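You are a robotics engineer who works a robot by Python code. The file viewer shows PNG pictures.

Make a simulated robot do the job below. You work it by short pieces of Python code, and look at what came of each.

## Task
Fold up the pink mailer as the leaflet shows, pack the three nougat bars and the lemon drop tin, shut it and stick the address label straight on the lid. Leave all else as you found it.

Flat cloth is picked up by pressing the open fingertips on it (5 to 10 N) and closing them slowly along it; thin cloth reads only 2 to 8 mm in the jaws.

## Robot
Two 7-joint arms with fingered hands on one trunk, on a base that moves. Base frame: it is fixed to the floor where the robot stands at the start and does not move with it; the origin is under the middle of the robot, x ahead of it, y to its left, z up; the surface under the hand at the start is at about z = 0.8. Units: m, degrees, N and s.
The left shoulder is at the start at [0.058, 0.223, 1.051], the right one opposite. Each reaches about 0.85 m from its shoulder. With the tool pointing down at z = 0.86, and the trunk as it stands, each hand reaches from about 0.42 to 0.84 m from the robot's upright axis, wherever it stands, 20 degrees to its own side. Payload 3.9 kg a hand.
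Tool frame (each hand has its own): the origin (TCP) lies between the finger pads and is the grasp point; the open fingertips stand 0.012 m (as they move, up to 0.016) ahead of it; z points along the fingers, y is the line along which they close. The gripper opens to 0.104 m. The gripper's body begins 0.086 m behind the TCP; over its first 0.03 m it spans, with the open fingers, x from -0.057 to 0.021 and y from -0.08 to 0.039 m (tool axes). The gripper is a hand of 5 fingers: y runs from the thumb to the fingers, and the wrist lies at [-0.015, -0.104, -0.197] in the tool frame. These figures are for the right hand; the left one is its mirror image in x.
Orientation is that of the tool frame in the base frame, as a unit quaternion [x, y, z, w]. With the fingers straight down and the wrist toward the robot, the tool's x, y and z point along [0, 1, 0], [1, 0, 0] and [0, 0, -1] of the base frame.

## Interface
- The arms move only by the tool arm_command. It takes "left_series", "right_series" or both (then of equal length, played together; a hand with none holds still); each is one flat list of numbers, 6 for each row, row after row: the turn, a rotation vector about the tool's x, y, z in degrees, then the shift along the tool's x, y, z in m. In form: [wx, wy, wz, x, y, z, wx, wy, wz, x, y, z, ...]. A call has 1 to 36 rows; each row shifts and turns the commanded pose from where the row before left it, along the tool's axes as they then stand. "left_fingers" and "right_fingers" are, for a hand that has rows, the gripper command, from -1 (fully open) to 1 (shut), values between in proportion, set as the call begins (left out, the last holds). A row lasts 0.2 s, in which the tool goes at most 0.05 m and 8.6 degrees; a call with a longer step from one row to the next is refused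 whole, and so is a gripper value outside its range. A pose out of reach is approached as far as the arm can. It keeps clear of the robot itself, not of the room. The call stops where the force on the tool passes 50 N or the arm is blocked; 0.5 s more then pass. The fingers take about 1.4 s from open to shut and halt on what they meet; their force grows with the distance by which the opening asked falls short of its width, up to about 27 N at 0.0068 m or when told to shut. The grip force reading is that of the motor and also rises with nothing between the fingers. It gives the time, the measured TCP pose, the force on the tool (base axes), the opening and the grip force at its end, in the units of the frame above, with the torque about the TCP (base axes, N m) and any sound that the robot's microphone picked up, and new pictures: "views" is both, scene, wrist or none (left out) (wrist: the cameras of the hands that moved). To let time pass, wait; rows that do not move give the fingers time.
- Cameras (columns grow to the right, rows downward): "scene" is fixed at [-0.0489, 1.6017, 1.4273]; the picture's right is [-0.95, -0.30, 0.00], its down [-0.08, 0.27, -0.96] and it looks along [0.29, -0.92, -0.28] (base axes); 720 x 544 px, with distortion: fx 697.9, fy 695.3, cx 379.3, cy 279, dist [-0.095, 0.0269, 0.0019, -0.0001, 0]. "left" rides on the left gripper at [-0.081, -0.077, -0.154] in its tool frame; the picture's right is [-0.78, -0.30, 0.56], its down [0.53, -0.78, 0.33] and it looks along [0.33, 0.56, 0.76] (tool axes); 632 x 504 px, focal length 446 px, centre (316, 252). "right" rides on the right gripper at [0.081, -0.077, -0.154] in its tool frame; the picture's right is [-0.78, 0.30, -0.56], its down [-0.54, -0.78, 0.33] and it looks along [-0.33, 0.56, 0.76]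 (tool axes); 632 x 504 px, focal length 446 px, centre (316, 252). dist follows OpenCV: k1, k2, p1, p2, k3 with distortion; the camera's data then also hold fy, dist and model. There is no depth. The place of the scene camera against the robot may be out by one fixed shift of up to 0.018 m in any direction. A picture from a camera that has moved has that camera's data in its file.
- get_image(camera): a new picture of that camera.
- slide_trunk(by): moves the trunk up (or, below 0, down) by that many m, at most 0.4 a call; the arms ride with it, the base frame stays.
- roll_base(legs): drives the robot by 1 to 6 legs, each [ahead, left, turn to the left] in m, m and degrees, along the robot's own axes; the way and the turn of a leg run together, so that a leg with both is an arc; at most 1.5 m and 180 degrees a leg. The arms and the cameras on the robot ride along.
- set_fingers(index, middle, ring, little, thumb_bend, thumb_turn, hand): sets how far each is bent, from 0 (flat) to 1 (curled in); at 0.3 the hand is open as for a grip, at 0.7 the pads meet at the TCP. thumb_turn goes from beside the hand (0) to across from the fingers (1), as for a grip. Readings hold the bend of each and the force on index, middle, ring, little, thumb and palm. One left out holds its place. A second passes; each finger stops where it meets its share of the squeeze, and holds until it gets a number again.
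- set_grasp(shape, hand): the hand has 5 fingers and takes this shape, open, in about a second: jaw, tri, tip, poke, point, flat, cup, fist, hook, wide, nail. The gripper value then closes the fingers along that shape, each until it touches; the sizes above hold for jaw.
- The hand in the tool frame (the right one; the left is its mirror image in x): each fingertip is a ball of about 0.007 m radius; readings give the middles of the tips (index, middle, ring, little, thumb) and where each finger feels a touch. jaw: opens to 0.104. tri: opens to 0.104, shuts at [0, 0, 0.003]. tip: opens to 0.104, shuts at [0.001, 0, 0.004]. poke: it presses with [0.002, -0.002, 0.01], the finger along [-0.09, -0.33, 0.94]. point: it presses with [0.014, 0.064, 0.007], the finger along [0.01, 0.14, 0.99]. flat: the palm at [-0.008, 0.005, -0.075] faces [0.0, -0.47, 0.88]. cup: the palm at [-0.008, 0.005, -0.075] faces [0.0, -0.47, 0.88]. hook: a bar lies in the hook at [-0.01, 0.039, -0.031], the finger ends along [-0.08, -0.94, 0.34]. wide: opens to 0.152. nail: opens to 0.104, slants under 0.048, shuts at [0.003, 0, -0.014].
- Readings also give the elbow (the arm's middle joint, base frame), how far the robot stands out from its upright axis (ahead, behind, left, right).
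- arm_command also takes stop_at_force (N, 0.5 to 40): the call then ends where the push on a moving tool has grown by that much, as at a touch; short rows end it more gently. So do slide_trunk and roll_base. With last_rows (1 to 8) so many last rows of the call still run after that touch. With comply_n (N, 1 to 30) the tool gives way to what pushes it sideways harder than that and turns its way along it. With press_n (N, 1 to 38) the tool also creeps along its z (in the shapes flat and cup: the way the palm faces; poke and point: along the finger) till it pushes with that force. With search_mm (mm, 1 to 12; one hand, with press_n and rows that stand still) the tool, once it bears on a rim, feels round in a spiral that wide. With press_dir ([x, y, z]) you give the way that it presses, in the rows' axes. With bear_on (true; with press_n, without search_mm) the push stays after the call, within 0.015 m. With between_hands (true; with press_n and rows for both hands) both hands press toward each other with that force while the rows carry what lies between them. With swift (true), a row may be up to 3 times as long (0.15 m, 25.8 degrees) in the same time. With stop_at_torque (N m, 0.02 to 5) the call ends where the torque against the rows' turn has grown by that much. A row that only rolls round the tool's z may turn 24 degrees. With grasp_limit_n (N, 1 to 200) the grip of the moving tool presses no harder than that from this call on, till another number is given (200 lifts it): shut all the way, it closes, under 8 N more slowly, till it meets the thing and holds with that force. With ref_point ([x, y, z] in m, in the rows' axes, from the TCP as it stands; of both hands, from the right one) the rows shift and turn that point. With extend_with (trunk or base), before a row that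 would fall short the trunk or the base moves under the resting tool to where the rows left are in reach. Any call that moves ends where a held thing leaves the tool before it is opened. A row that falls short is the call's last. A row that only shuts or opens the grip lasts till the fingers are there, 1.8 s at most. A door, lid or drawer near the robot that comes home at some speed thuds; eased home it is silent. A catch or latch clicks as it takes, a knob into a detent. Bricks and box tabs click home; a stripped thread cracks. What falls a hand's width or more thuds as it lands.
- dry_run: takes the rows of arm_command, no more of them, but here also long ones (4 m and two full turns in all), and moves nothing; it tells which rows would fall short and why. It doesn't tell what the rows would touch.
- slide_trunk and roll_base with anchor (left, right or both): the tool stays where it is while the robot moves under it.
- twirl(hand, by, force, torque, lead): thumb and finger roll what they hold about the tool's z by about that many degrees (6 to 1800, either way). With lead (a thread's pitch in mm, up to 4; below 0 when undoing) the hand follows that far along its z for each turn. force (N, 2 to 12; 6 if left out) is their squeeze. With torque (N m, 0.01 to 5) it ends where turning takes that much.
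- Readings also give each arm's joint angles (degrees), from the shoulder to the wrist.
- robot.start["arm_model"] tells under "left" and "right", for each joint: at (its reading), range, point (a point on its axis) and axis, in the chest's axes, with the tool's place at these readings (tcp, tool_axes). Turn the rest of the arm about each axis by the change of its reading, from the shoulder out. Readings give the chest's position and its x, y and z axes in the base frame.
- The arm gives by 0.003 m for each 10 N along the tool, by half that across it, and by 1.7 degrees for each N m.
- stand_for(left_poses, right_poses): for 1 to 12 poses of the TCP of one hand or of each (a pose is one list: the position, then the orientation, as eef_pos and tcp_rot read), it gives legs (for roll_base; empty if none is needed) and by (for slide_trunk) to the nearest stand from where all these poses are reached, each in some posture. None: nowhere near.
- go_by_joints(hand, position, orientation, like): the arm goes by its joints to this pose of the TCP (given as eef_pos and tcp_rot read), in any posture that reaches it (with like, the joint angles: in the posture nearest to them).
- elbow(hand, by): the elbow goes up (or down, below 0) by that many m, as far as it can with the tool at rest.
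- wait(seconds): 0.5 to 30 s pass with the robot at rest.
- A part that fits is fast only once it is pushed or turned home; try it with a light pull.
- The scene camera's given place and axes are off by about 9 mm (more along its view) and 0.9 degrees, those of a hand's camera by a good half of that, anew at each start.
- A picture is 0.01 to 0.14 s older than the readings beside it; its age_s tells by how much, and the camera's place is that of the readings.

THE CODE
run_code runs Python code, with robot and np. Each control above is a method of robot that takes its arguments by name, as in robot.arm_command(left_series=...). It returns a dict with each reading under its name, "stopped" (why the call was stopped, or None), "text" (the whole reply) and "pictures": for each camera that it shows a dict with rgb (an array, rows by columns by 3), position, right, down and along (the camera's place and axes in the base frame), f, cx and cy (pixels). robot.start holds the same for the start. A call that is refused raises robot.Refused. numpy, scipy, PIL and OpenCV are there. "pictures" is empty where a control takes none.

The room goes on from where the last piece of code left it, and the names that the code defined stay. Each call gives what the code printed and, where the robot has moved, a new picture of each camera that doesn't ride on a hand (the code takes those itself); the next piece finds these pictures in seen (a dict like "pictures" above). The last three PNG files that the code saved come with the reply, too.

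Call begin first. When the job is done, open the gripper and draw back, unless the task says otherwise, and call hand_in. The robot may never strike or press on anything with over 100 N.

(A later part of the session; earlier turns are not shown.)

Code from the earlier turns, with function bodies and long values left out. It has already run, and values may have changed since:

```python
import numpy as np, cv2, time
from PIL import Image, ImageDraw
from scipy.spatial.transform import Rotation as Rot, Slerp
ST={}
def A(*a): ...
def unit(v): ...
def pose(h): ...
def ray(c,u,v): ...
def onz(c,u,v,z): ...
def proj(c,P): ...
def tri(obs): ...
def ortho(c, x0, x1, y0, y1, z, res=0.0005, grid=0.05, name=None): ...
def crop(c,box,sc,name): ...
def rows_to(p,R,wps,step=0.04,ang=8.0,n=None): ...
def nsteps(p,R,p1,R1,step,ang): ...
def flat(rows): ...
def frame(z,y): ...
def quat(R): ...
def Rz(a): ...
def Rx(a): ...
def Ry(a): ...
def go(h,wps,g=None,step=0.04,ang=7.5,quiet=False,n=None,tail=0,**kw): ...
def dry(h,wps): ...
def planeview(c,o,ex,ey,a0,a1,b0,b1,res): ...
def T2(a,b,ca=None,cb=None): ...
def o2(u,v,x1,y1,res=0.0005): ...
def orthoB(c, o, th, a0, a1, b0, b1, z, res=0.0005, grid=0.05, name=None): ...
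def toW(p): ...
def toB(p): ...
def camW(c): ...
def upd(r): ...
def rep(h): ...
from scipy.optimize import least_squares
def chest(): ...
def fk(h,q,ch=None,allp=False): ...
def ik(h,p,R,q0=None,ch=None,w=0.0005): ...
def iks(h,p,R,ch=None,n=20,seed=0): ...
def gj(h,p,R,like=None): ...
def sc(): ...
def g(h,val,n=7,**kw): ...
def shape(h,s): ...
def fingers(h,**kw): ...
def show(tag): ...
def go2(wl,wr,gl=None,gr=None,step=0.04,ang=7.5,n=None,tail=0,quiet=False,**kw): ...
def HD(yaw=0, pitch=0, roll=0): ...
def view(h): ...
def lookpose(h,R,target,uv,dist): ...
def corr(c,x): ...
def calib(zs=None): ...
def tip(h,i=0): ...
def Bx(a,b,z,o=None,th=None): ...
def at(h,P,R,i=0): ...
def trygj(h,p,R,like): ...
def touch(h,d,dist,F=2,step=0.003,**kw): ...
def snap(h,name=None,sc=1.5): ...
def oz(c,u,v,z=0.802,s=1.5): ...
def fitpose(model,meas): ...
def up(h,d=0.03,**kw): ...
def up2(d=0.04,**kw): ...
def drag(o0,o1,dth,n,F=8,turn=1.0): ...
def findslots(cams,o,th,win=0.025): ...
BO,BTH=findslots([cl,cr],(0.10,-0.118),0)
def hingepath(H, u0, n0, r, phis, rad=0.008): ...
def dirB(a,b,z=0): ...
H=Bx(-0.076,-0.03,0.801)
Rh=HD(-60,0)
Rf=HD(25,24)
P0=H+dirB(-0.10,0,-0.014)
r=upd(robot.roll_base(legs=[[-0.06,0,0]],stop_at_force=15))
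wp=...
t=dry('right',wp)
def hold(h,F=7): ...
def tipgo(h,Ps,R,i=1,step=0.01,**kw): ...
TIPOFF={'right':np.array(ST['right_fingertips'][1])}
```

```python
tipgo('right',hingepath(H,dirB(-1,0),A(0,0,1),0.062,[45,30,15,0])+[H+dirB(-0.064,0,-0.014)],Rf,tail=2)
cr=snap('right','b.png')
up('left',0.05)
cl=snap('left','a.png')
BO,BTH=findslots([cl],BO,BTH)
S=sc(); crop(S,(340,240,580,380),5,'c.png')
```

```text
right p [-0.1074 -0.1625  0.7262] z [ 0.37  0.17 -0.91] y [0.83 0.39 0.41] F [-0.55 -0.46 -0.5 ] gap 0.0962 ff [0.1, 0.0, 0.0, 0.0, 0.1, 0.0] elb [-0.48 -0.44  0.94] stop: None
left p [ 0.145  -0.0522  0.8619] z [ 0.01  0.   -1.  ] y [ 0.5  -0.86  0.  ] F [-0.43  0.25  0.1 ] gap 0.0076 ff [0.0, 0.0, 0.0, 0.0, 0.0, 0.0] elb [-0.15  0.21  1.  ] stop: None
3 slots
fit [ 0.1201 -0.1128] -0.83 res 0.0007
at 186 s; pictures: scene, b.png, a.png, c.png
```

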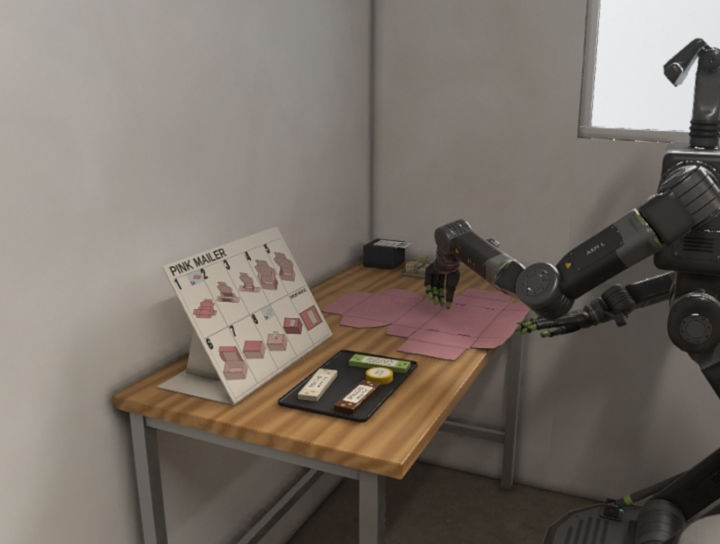

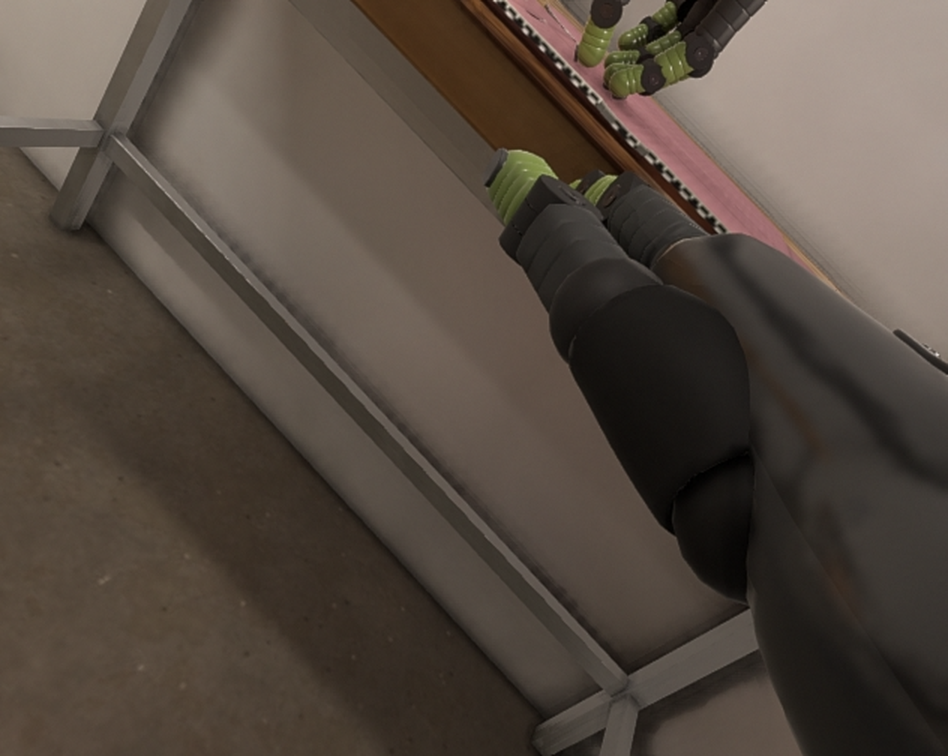

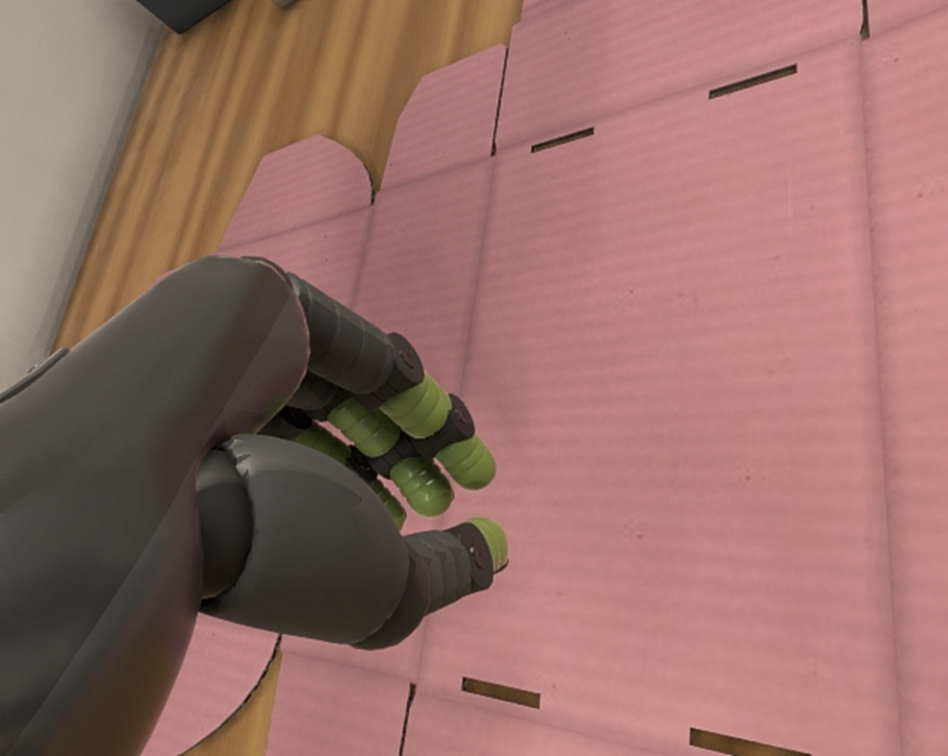

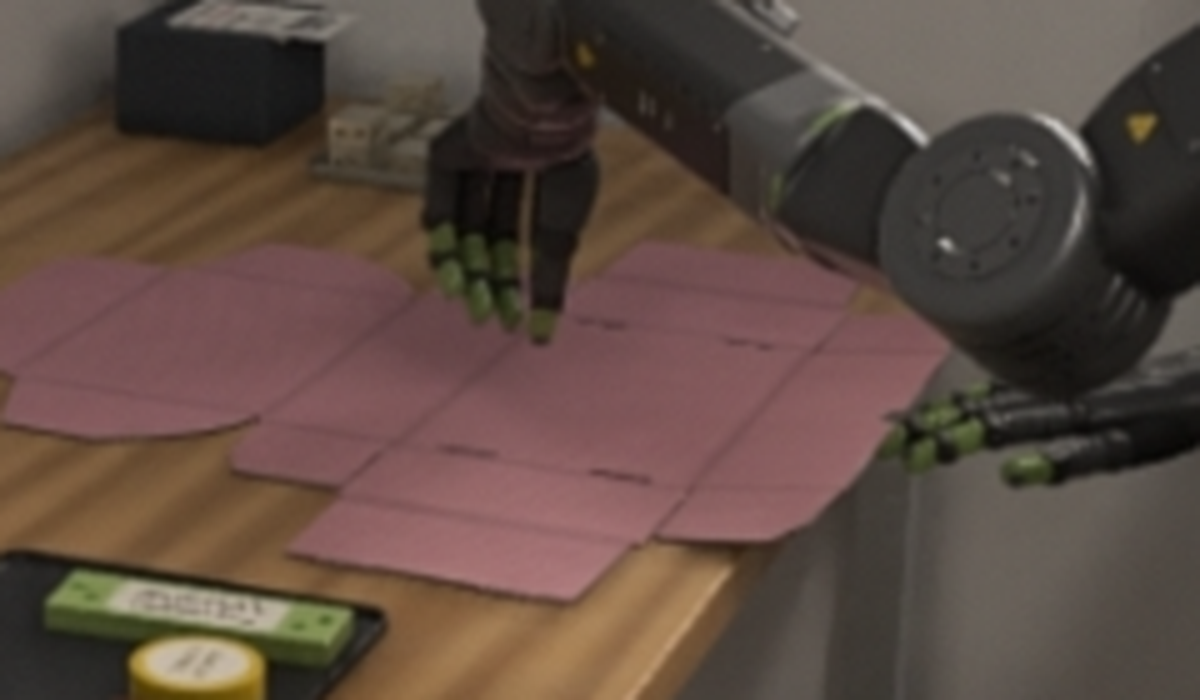

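```python
Rh=HD(-78,5)
print(dry('left',(Bx(-0.025,0.02,0.825),Rh)).split('\n')[0])
go('left',(Bx(-0.025,0.02,0.825),Rh)); print(ST['left_joint angles'])
hold('left',13)
H=Bx(-0.076,-0.03,0.801)
for ph in ([0,10,20,30],[40,50,60],[70,80,90,100]):
    tipgo('right',hingepath(H,dirB(-1,0),A(0,0,1),0.064,ph),Rf,tail=3,stop_at_force=10); print(tip('right',1),ST.get('right_mean force'),ST['left_ft_force'],ST['left_finger forces'])
cl=snap('left','a.png');cr=snap('right','b.png')
S=sc(); crop(S,(340,240,580,380),5,'c.png')
```

```text
every row is in reach
left p [ 0.0939 -0.0925  0.8261] z [ 0.02 -0.09 -1.  ] y [ 0.2  -0.97  0.09] F [-0.76 -0.39 -0.2 ] gap 0.0076 ff [0.0, 0.0, 0.0, 0.1, 0.0, 0.1] elb [-0.17  0.2   0.98] stop: None
[44.1, 7.4, -43.0, 69.8, 61.8, -67.9, -45.3]
left p [ 0.0946 -0.0955  0.8168] z [ 0.02 -0.09 -1.  ] y [ 0.21 -0.97  0.09] F [-0.65  4.05 12.8 ] gap 0.0088 ff [0.0, 0.1, 0.0, 0.0, 12.9, 0.0] elb [-0.16  0.19  0.98] stop: None
right p [-0.1023 -0.1696  0.7651] z [ 0.37  0.17 -0.91] y [0.83 0.38 0.41] F [-1.42  0.14 -3.3 ] gap 0.0962 ff [0.1, 3.8, 0.0, 0.0, 0.0, 0.0] elb [-0.47 -0.46  0.95] stop: None
[-0.0184 -0.1434  0.8242] [-0.69, -0.68, -3.79] [ 0.07  3.03 10.6 ] [0.0, 0.1, 0.0, 0.0, 10.6, 0.1]
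right p [-0.0796 -0.1681  0.7918] z [ 0.37  0.17 -0.91] y [0.83 0.39 0.41] F [-4.13  0.05 -4.  ] gap 0.0962 ff [0.0, 4.4, 0.0, 0.0, 0.0, 0.1] elb [-0.44 -0.47  0.95] stop: None
[ 0.0067 -0.1393  0.853 ] [-2.83, -0.14, -4.14] [ 1.26  1.35 12.7 ] [0.0, 0.1, 0.0, 0.1, 12.6, 0.0]
right p [-0.0379 -0.171   0.8088] z [ 0.38  0.17 -0.91] y [0.82 0.39 0.42] F [-3.21  0.85  1.  ] gap 0.0962 ff [0.0, 2.9, 0.0, 0.0, 0.0, 0.1] elb [-0.4  -0.48  0.95] stop: None
[ 0.0472 -0.1426  0.8727] [-2.79, 0.74, 0.85] [ 1.81 -0.91 10.4 ] [0.1, 0.1, 0.1, 0.0, 11.1, 0.0]
at 198 s; pictures: scene, a.png, b.png, c.png
```

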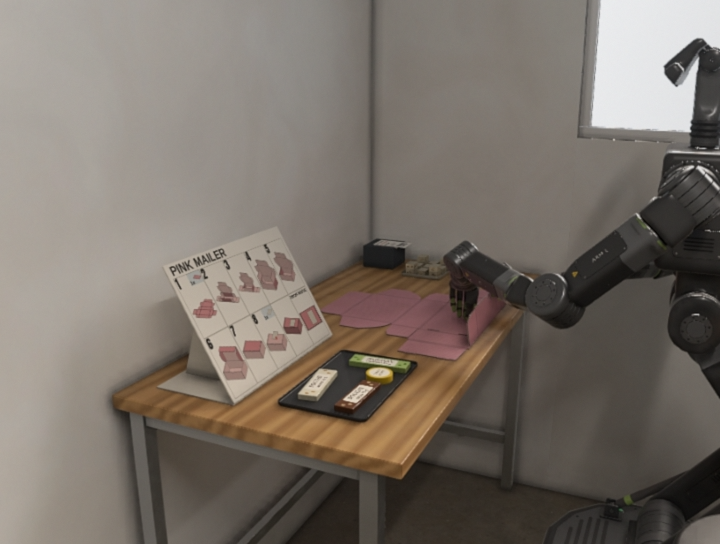

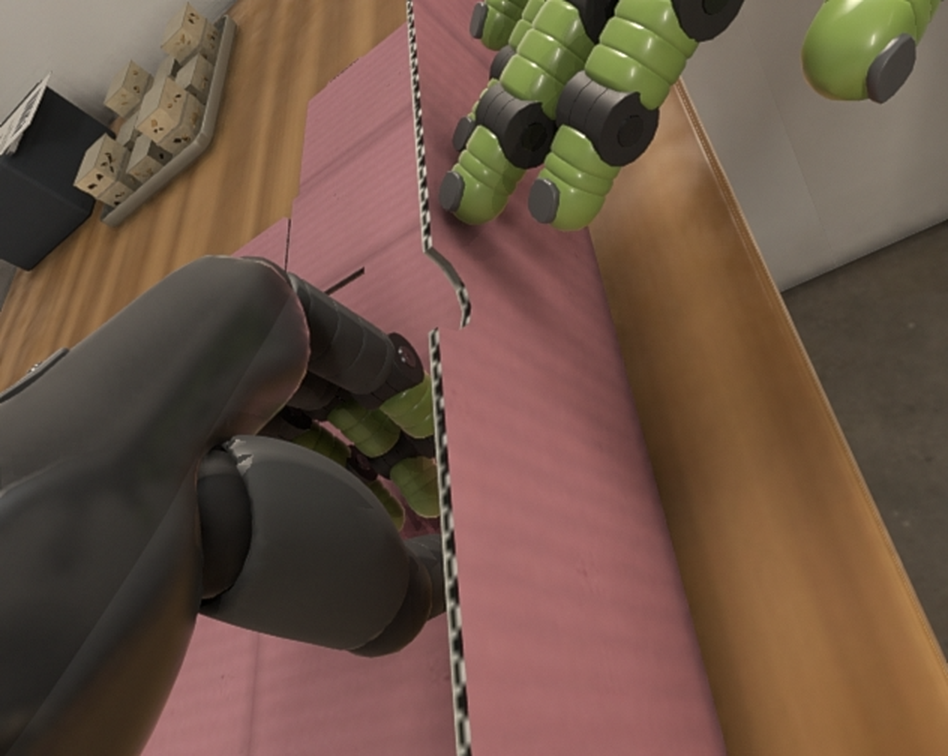

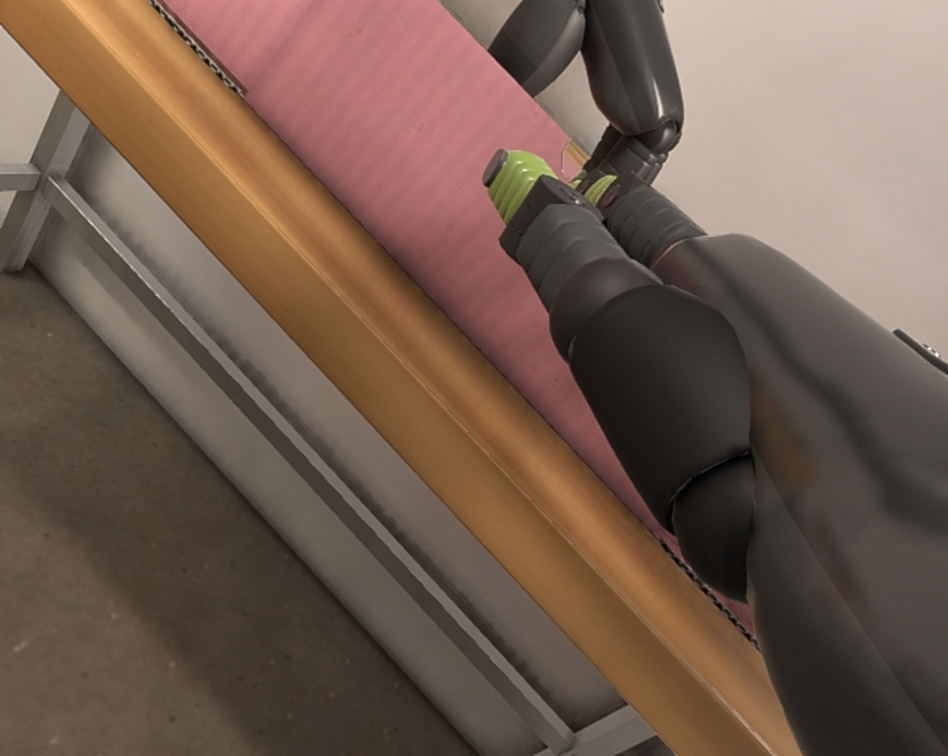

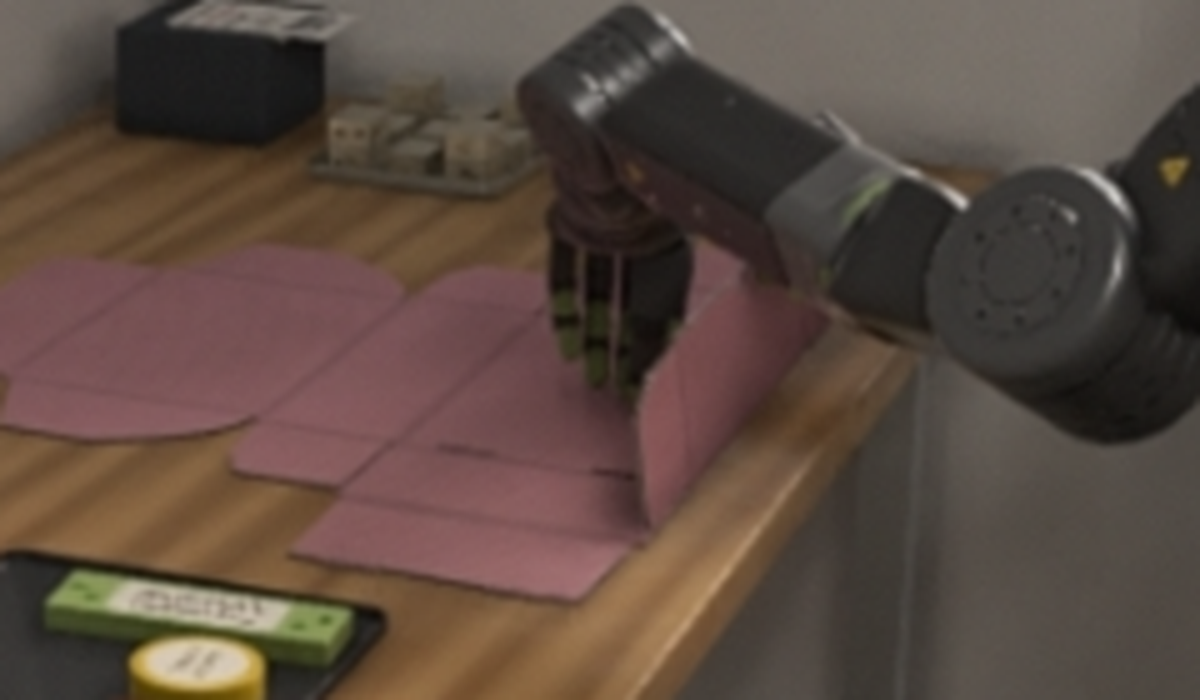

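```python
ANG=dict(F=0,B=0,FL=0,FR=0,BL=0,BR=0,SL=0,SR=0,RL=0,RR=0,IL=0,IR=0,LID=0,DL=0,DR=0,T=0)
dust=[(0.156,0.114),(0.160,0.133),(0.172,0.150),(0.195,0.169),(0.221,0.183),(0.273,0.183),(0.300,0.114)]
def mir(P,s): return [(a,b*s) for a,b in P]
PAN={'base':(None,None,None,[(-.076,-.122),(-.076,.122),(.076,.122),(.076,-.122)]),
 'F':('base',(-.076,0),(-1,0),[(-.076,-.120),(-.153,-.120),(-.153,.120),(-.076,.120)]),
 'B':('base',(.076,0),(1,0),[(.076,-.120),(.154,-.120),(.154,.120),(.076,.120)]),
 'LID':('B',(.154,0),(1,0),[(.154,-.114),(.306,-.114),(.306,.114),(.154,.114)]),
 'T':('LID',(.306,0),(1,0),[(.306,-.107),(.362,-.107),(.375,-.101),(.380,-.088),(.380,.088),(.375,.101),(.362,.107),(.306,.107)])}
for s,n in((1,'L'),(-1,'R')):
    PAN['F'+n]=('F',(0,.120*s),(0,s),mir([(-.079,.120),(-.079,.191),(-.136,.191),(-.148,.167),(-.152,.120)],s))
    PAN['B'+n]=('B',(0,.120*s),(0,s),mir([(.079,.120),(.079,.191),(.136,.191),(.148,.167),(.152,.120)],s))
    PAN['S'+n]=('base',(0,.122*s),(0,s),mir([(-.077,.122),(-.077,.201),(.077,.201),(.077,.122)],s))
    PAN['R'+n]=('S'+n,(0,.201*s),(0,s),mir([(-.073,.201),(-.073,.208),(.073,.208),(.073,.201)],s))
    PAN['I'+n]=('R'+n,(0,.208*s),(0,s),mir([(-.073,.208),(-.070,.283),(.070,.283),(.073,.208)],s))
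    PAN['D'+n]=('LID',(0,.114*s),(0,s),mir(dust,s))
def ptf(name,ang=None,o=None,th=None):
    ang=ANG if ang is None else ang
    par,hp,u,_=PAN[name]
    if par is None:
        return Rz(BTH if th is None else th),Bx(0,0,0.801,o,th)
    R,t=ptf(par,ang,o,th); ax=np.cross(A(u[0],u[1],0),A(0,0,1)); Ri=Rot.from_rotvec(ax*np.radians(ang[name])).as_matrix(); p=A(hp[0],hp[1],0)
    return R@Ri,t+R@(p-Ri@p)
def PP(name,a,b,n=0,o=None,th=None,**k):
    R,t=ptf(name,{**ANG,**k},o,th); return R@A(a,b,n)+t
def overlay(c,name,sc=1.5,box=None,**k):
    I=Image.fromarray(c['rgb']); x0=y0=0
    if box: I=I.crop(box); x0,y0=box[:2]
    I=I.resize((int(I.width*sc),int(I.height*sc)),Image.LANCZOS); d=ImageDraw.Draw(I)
    for n,(par,hp,u,poly) in PAN.items():
        P=[PP(n,a,b,**k) for a,b in poly]
        for i in range(len(P)):
            Q=np.linspace(P[i],P[(i+1)%len(P)],max(2,int(np.linalg.norm(P[i]-P[(i+1)%len(P)])/0.004)))
            for uv in proj(c,Q):
                x,y=(uv[0]-x0+.5)*sc,(uv[1]-y0+.5)*sc; d.rectangle([x-1,y-1,x,y],fill=(0,255,255))
    I.save(name)
def fitang(keys,obs,pose_too=False):
    # obs: (cam,panel,a,b,u,v) in plain pixels
    def f(x):
        k=dict(zip(keys,x)); o,th=(x[-3:-1]/1000,x[-1]) if pose_too else (None,None)
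        return np.concatenate([proj(c,PP(n,a,b,0,o,th,**k))-A(u,v) for c,n,a,b,u,v in obs])
    x0=[ANG[k] for k in keys]+([BO[0]*1000,BO[1]*1000,BTH] if pose_too else [])
    s=least_squares(f,x0); print(dict(zip(keys,s.x.round(1))),s.x[len(keys):],'res',s.fun.round(1)); return s.x
print('held at'); ANG['F']=98; fitang(['F'],[(cl,'F',-.153,.011,434/1.5,331/1.5),(cl,'F',-.153,-.011,427/1.5,250/1.5)])
tipgo('right',hingepath(H,dirB(-1,0),A(0,0,1),0.064,[85,70,55,40]),Rf,tail=2)
cl=snap('left'); ANG['F']=65; overlay(cl,'a.png')
```

```text
held at
{'F': np.float64(99.7)} [] res [0.8 2.8 2.4 1.4]
right p [-0.0955 -0.1675  0.7743] z [ 0.36  0.17 -0.92] y [0.83 0.38 0.4 ] F [-0.06 -0.41 -0.6 ] gap 0.0962 ff [0.1, 0.0, 0.1, 0.0, 0.0, 0.0] elb [-0.46 -0.47  0.95] stop: None
at 201 s; pictures: scene, a.png
```

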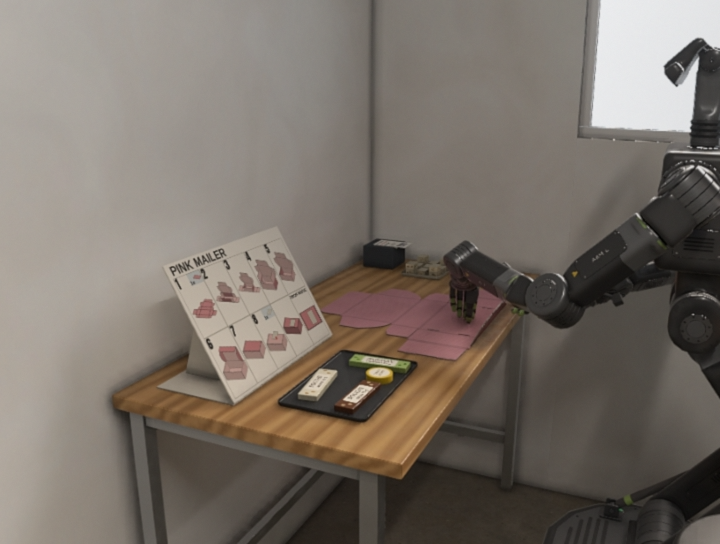

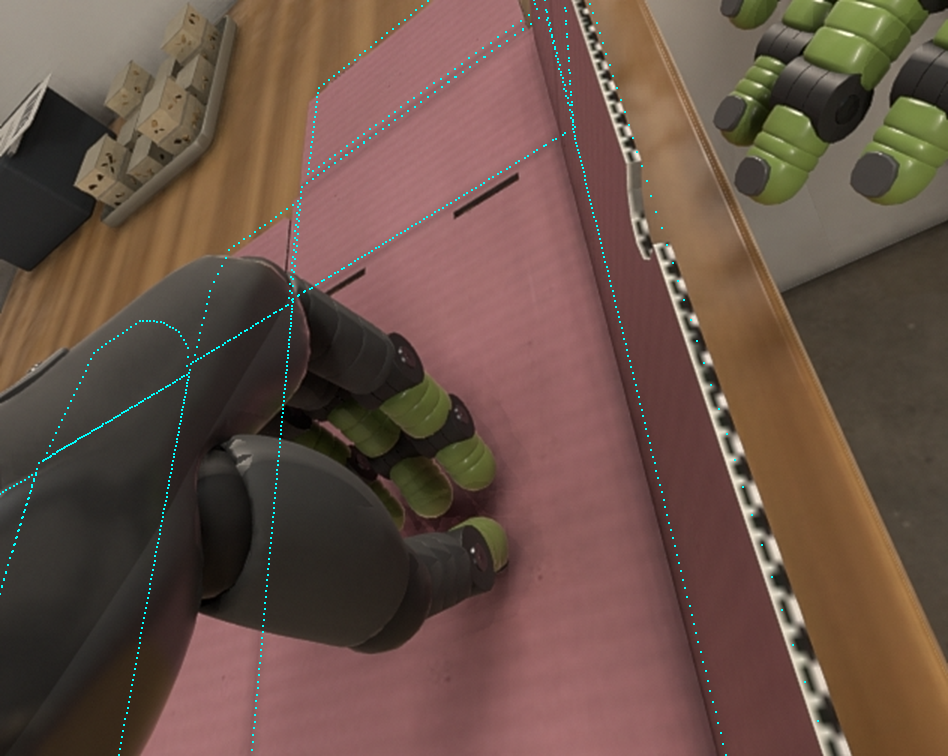

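```python
up('left',0.015,quiet=True)
go('left',(Bx(0.02,0.02,0.825),Rh),quiet=True)
hold('left',12)
tipgo('right',hingepath(H,dirB(-1,0),A(0,0,1),0.062,[55,70,85,100,110,120,127]),Rf,tail=3,stop_at_force=10); print(tip('right',1),ST.get('right_mean force'),ST['left_ft_force'])
cl=snap('left'); ANG['F']=127; overlay(cl,'a.png')
tipgo('right',hingepath(H,dirB(-1,0),A(0,0,1),0.062,[110,95,80,65]),Rf,tail=2)
cl2=snap('left'); ANG['F']=90; overlay(cl2,'b.png')
```

```text
left p [ 0.1422 -0.0938  0.8159] z [ 0.01 -0.09 -1.  ] y [ 0.2  -0.98  0.09] F [-2.11  3.59 11.8 ] gap 0.0083 ff [0.1, 0.1, 0.1, 0.0, 12.0, 0.0] elb [-0.14  0.17  1.01] stop: None
right p [-0.0075 -0.1693  0.7953] z [ 0.38  0.17 -0.91] y [0.82 0.38 0.42] F [-3.37 -0.47  1.4 ] gap 0.0962 ff [0.0, 3.5, 0.0, 0.0, 0.0, 0.0] elb [-0.38 -0.47  0.94] stop: None
[ 0.0772 -0.1418  0.8579] [-3.52, -0.12, 0.84] [ 2.81  1.01 11.9 ]
right p [-0.0745 -0.1688  0.794 ] z [ 0.36  0.17 -0.92] y [0.83 0.38 0.4 ] F [-0.3  -0.94 -0.2 ] gap 0.0962 ff [0.0, 0.0, 0.1, 0.1, 0.0, 0.0] elb [-0.43 -0.48  0.96] stop: None
at 213 s; pictures: scene, a.png, b.png
```

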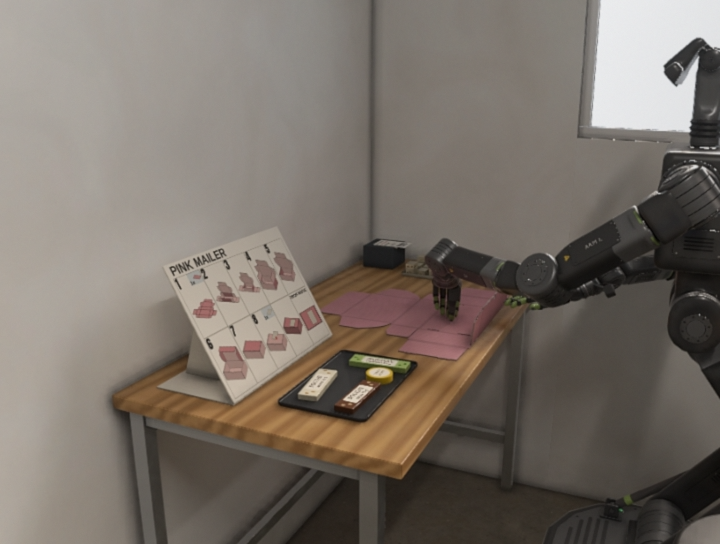

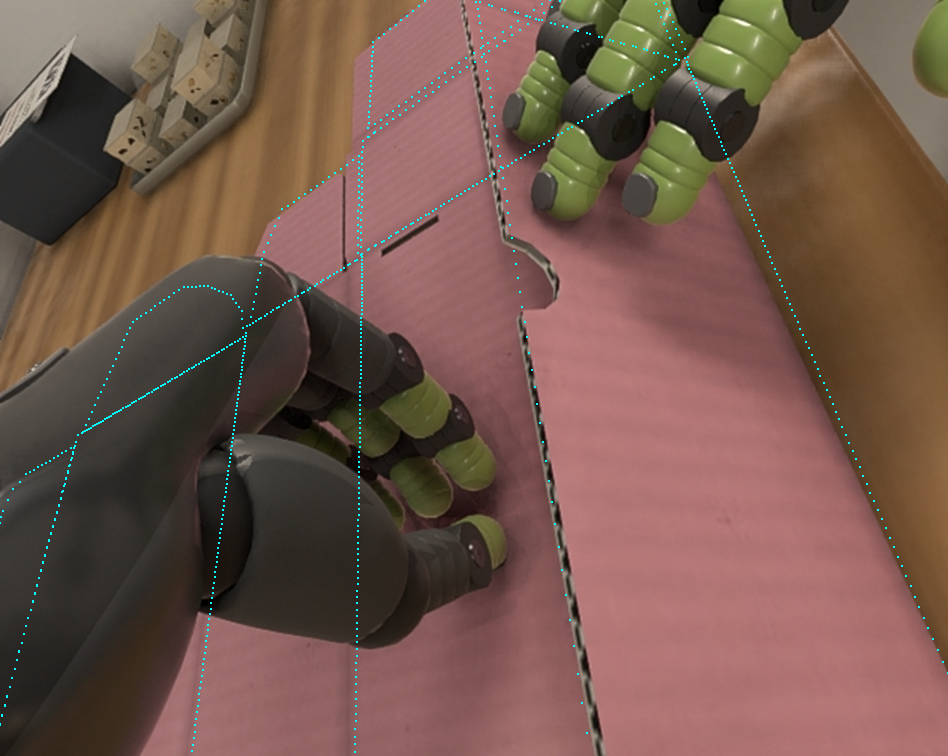

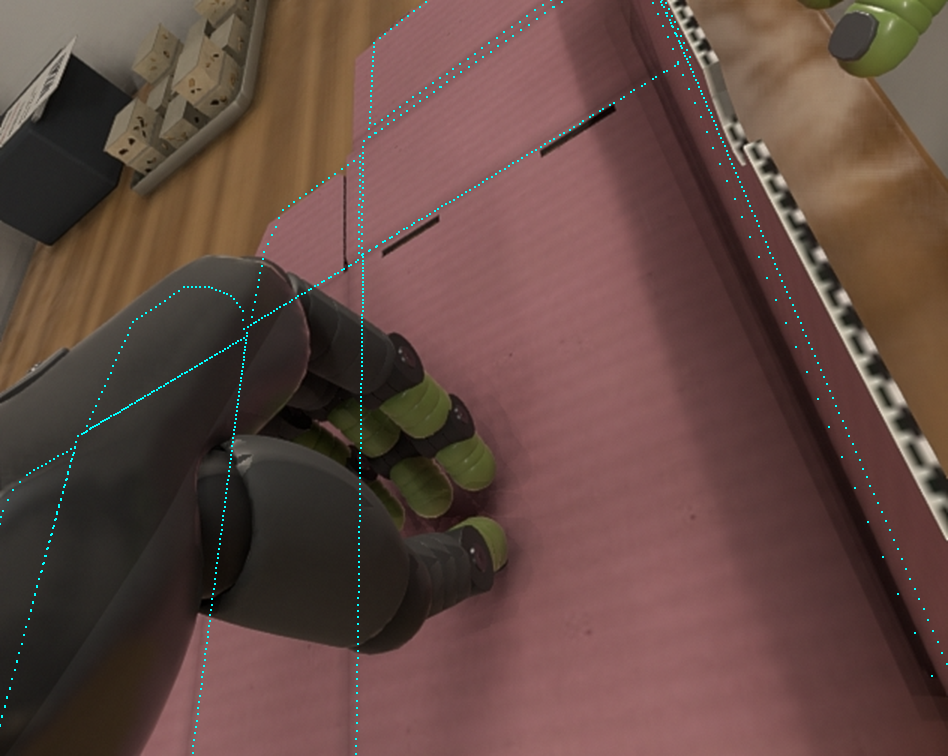

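```python
def O15(c,n,a,b,u,v,s=1.5): return (c,n,a,b,u/s-0.5+0.5/s,v/s-0.5+0.5/s)
obs=[O15(cl2,'base',-.0402,-.115,578,130),O15(cl2,'base',.0402,-.115,410,236),O15(cl2,'F',-.153,.011,757,148),O15(cl2,'F',-.153,-.011,703,55),O15(cl2,'base',.077,-.121,345,269),O15(cl2,'BR',.079,-.191,344,176)]
x=fitang(['F'],obs,True); BO=x[1:3]/1000; BTH=x[3]; ANG['F']=x[0]
fitang(['F'],[O15(cl,'F',-.153,.011,521,313),O15(cl,'F',-.153,-.011,504,238)])
overlay(cl2,'b.png')
```

```text
{'F': np.float64(85.1)} [ 121.4271 -114.6092    2.5517] res [-0.8  0.8  1.1  1.6 -2.9 -5.5  3.6  6.2  2.   0.5 -1.1 -2.1]
{'F': np.float64(124.4)} [] res [5.3 3.  5.4 3.2]
at 213 s; pictures: b.png
```

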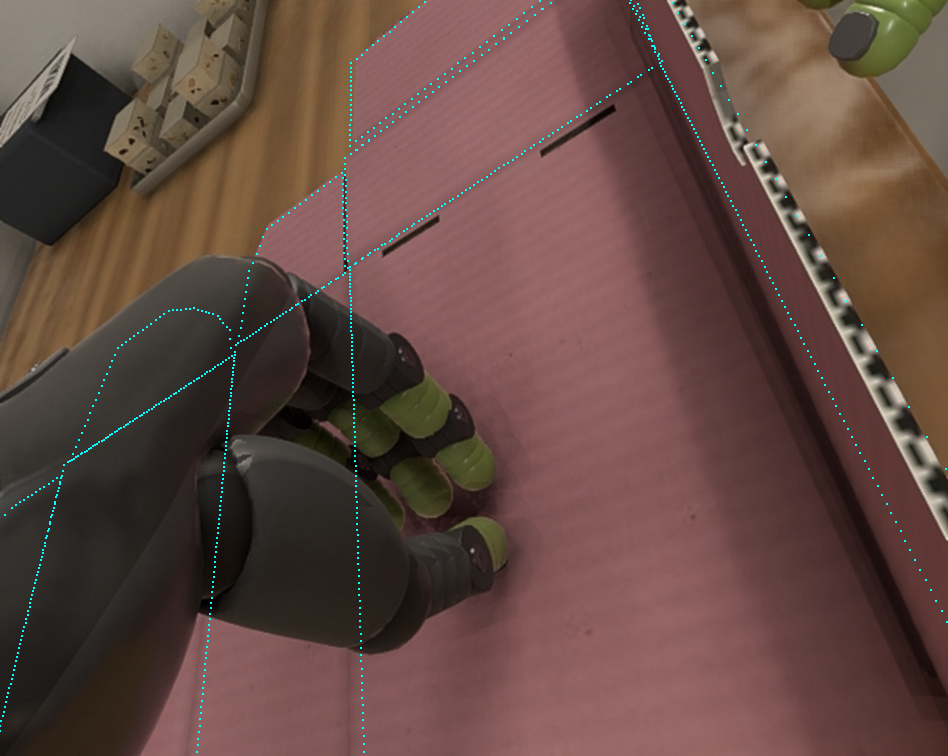

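```python
H=Bx(-0.076,-0.02,0.801)
tipgo('right',hingepath(H,dirB(-1,0),A(0,0,1),0.062,[80,95,110,120,128,135]),Rf,tail=3,stop_at_force=10); print(tip('right',1),ST.get('right_mean force'),ST['left_ft_force'])
cl=snap('left'); overlay(cl,'a.png',F=134)
tipgo('right',hingepath(H,dirB(-1,0),A(0,0,1),0.062,[115,95,80,65]),Rf,tail=2)
cl2=snap('left'); ANG['F']=90; overlay(cl2,'b.png')
```

```text
right p [-0.0016 -0.1653  0.7928] z [ 0.38  0.17 -0.91] y [0.82 0.39 0.42] F [-2.29 -0.25  1.4 ] gap 0.0962 ff [0.0, 2.1, 1.3, 0.0, 0.1, 0.1] elb [-0.37 -0.46  0.94] stop: None
[ 0.0838 -0.1371  0.8569] [-3.97, -0.3, 1.3] [ 3.3   0.16 11.3 ]
right p [-0.0707 -0.1671  0.7905] z [ 0.36  0.17 -0.92] y [0.83 0.39 0.4 ] F [ 0.62 -0.13 -0.4 ] gap 0.0962 ff [0.0, 0.0, 0.0, 0.0, 0.0, 0.1] elb [-0.43 -0.48  0.95] stop: None
at 219 s; pictures: scene, a.png, b.png
```

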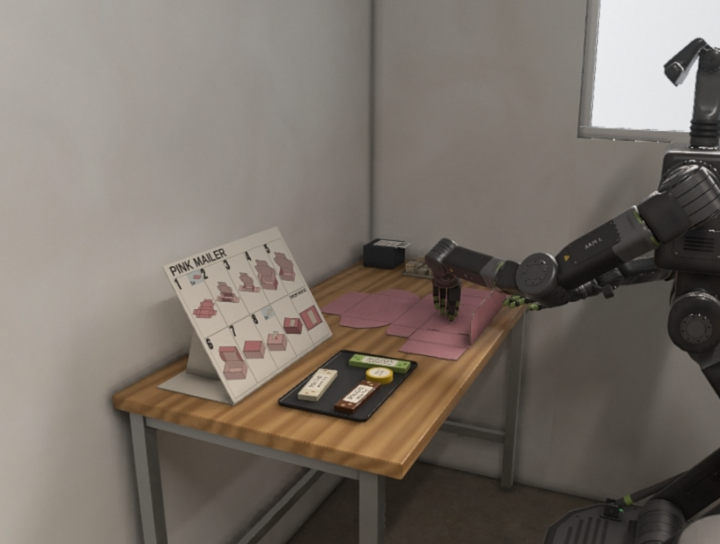

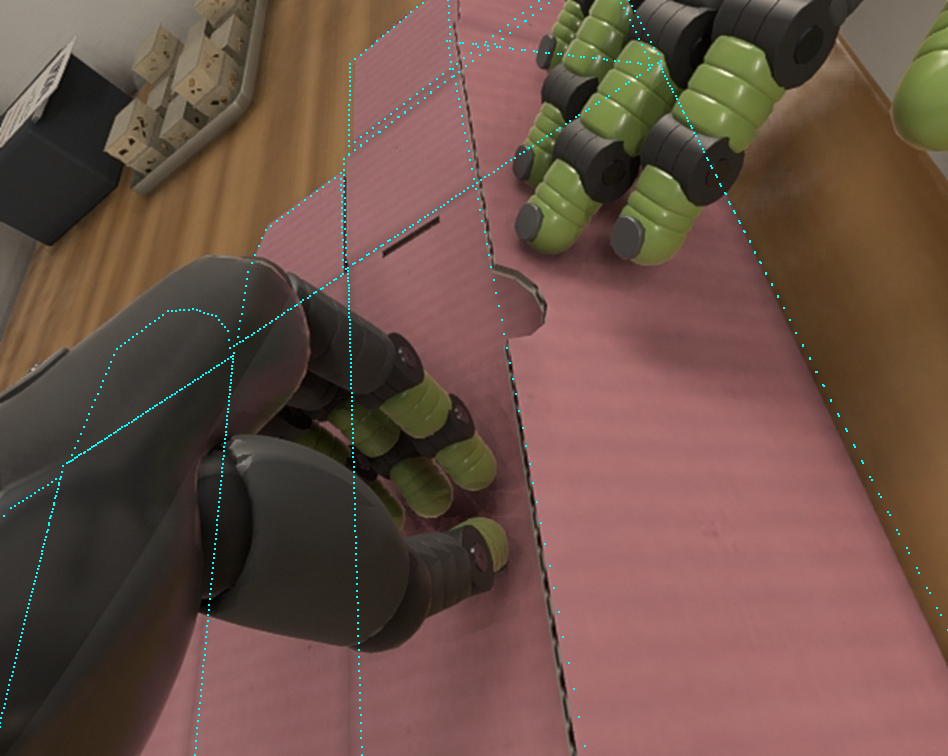

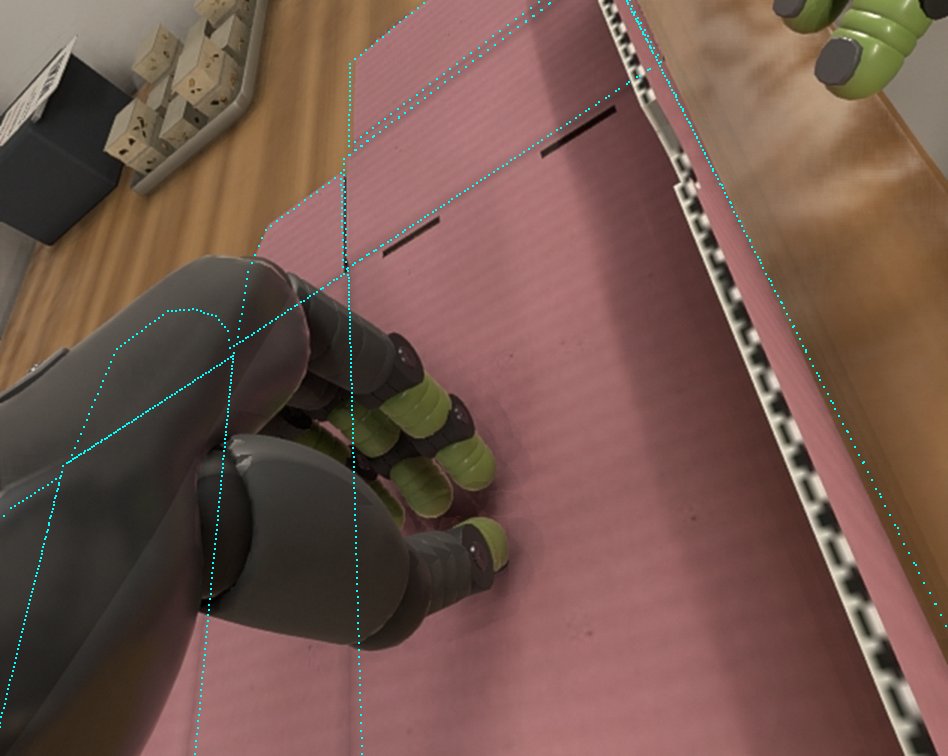

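```python
up('left',0.12,quiet=True)
go('right',[(pose('right')[0]+A(-0.02,-0.08,0.03),Rf),(A(0.0,-0.33,1.0),HD(25,10))])
shape('left','jaw')
go('left',(A(0.03,0.02,1.02),HD(-30,5)))
cl=snap('left');cr=snap('right')
r_=findslots([cl,cr],BO,BTH)
if r_: BO,BTH=r_
ANG['F']=93
overlay(cl,'a.png');overlay(cr,'b.png')
```

```text
right p [ 0.0003 -0.327   0.9997] z [ 0.16  0.07 -0.98] y [0.89 0.41 0.18] F [ 0.14 -0.39  0.3 ] gap 0.0962 ff [0.0, 0.1, 0.0, 0.1, 0.0, 0.0] elb [-0.35 -0.59  1.15] stop: None
left p [0.029  0.0195 1.0224] z [ 0.09 -0.04 -1.  ] y [ 0.87 -0.49  0.1 ] F [ 0.23 -0.28  0.8 ] gap 0.096 ff [0.1, 0.0, 0.0, 0.0, 0.0, 0.0] elb [-0.18  0.28  0.99] stop: None
4 slots
fit [ 0.1221 -0.1155] 1.1 res 0.0018
at 227 s; pictures: scene, a.png, b.png
```

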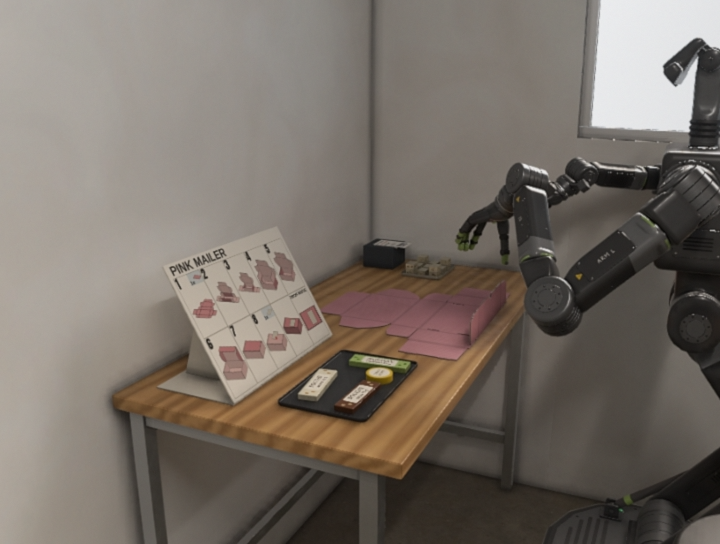

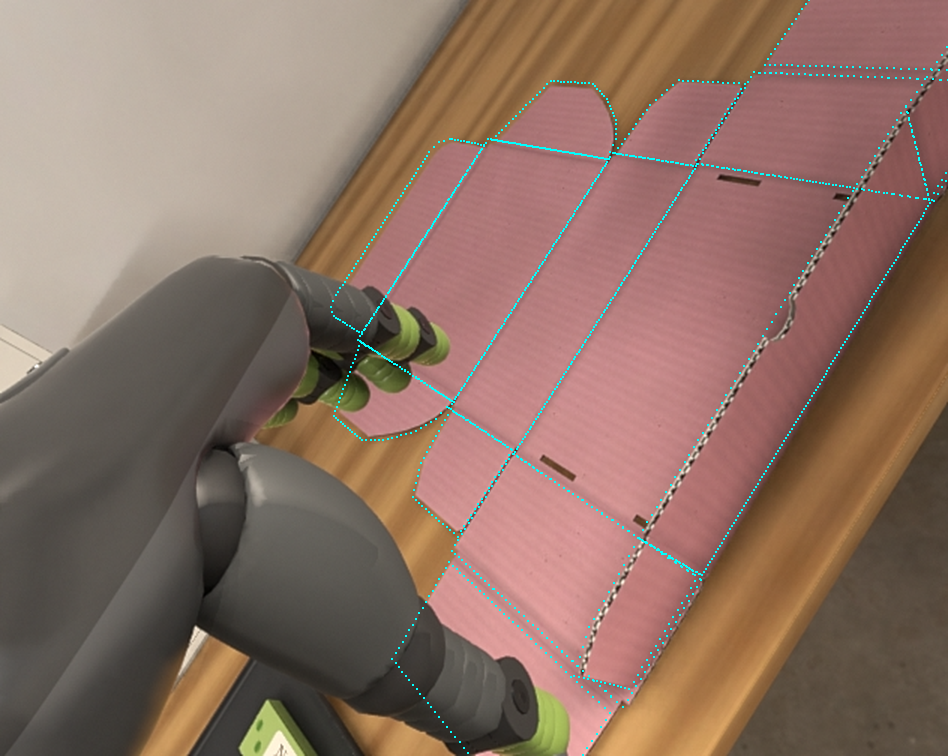

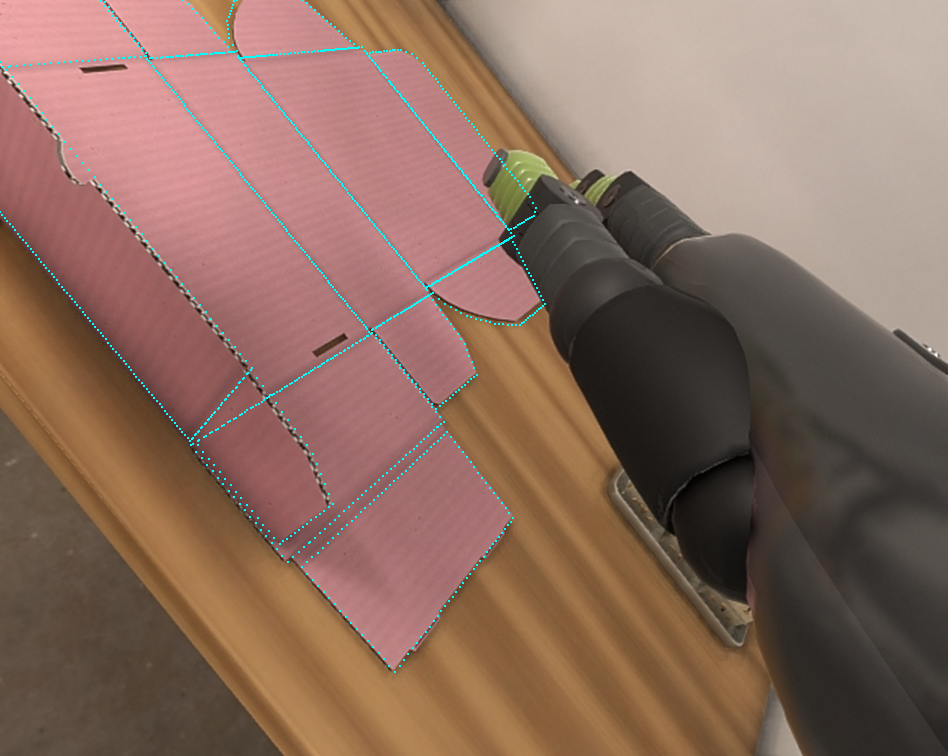

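```python
ANG['F']=92
Rg=HD(BTH,0); pg=Bx(-0.074,0.03,0.852)
def rigid(p,R,o0,o1,dth,n,dz=0):
    o0=A(o0[0],o0[1],0); o1=A(o1[0],o1[1],0)
    return [(o0+(o1-o0)*s+Rz(dth*s)@(p-o0)+A(0,0,dz),Rz(dth*s)@R) for s in np.linspace(0,1,n+1)[1:]]
wp=[(pg+A(0,0,0.07),Rg),(pg,Rg)]
path=rigid(pg,Rg,BO,(0.065,-0.08),-90-BTH,6)
print(dry('left',wp+path).split('\n')[0])
go('right',(A(-0.05,-0.40,1.05),HD(25,10)),quiet=True)
go('left',wp[:1],g=0.0,tail=2,quiet=True)
go('left',wp[1:],step=0.02,stop_at_force=4)
g('left',1,8,grasp_limit_n=16); rep('left'); print(ST['left_fingertips'])
cl=snap('left','a.png')
```

```text
every row is in reach
left p [ 0.0482 -0.0869  0.8488] z [ 0. -0. -1.] y [1.   0.02 0.  ] F [-0.88 -0.2  -0.2 ] gap 0.0513 ff [0.1, 0.0, 0.0, 0.1, 0.0, 0.0] elb [-0.18  0.2   0.97] stop: None
left p [ 0.0482 -0.0871  0.849 ] z [ 0.01 -0.   -1.  ] y [1.   0.02 0.01] F [0.41 0.85 0.  ] gap 0.0002 ff [12.8, 1.6, 2.9, 0.0, 17.3, 0.0] elb [-0.18  0.2   0.97] stop: None
[[-0.0038, 0.0012, 0.0036], [0.0111, 0.0027, 0.0018], [0.028, 0.0018, 0.0016], [0.043, 0.0017, -0.0119], [0.0011, -0.0116, 0.0025]]
at 238 s; pictures: scene, a.png
```

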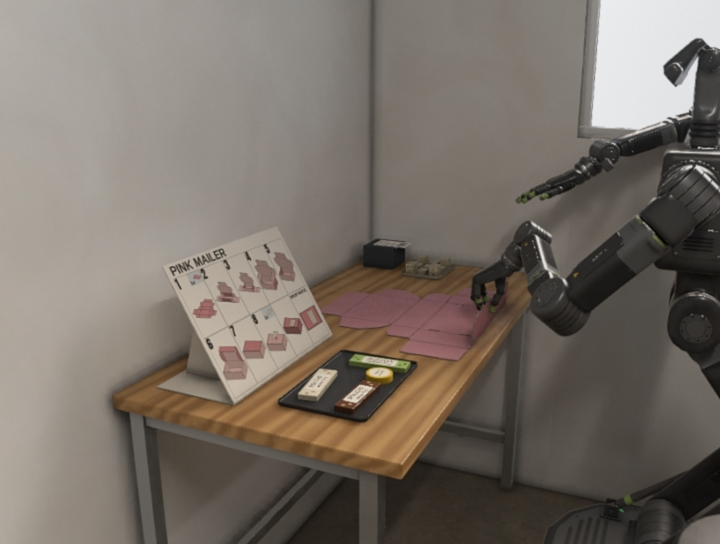

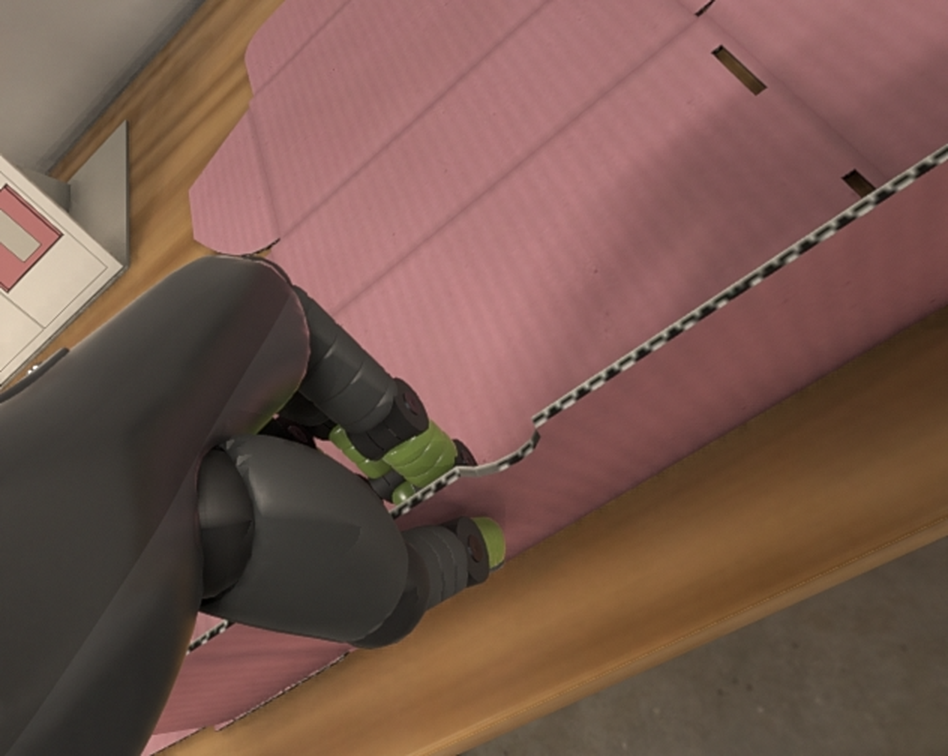

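```python
p,R=pose('left')
path=rigid(p,R,BO,(0.065,-0.08),-90-BTH,12,dz=0.004)
go('left',path[:6],step=0.01,ang=3,tail=2)
cl=snap('left')
om=(BO+A(0.065,-0.08))/2; tm=(BTH-90)/2
overlay(cl,'a.png',o=om,th=tm)
```

```text
left p [ 0.0619 -0.026   0.8536] z [-0.01 -0.   -1.  ] y [ 0.71 -0.7  -0.  ] F [ 0.31 -0.07  0.  ] gap 0.0002 ff [14.0, 1.4, 0.2, 0.1, 15.0, 0.1] elb [-0.18  0.31  1.02] stop: None
at 243 s; pictures: scene, a.png
```

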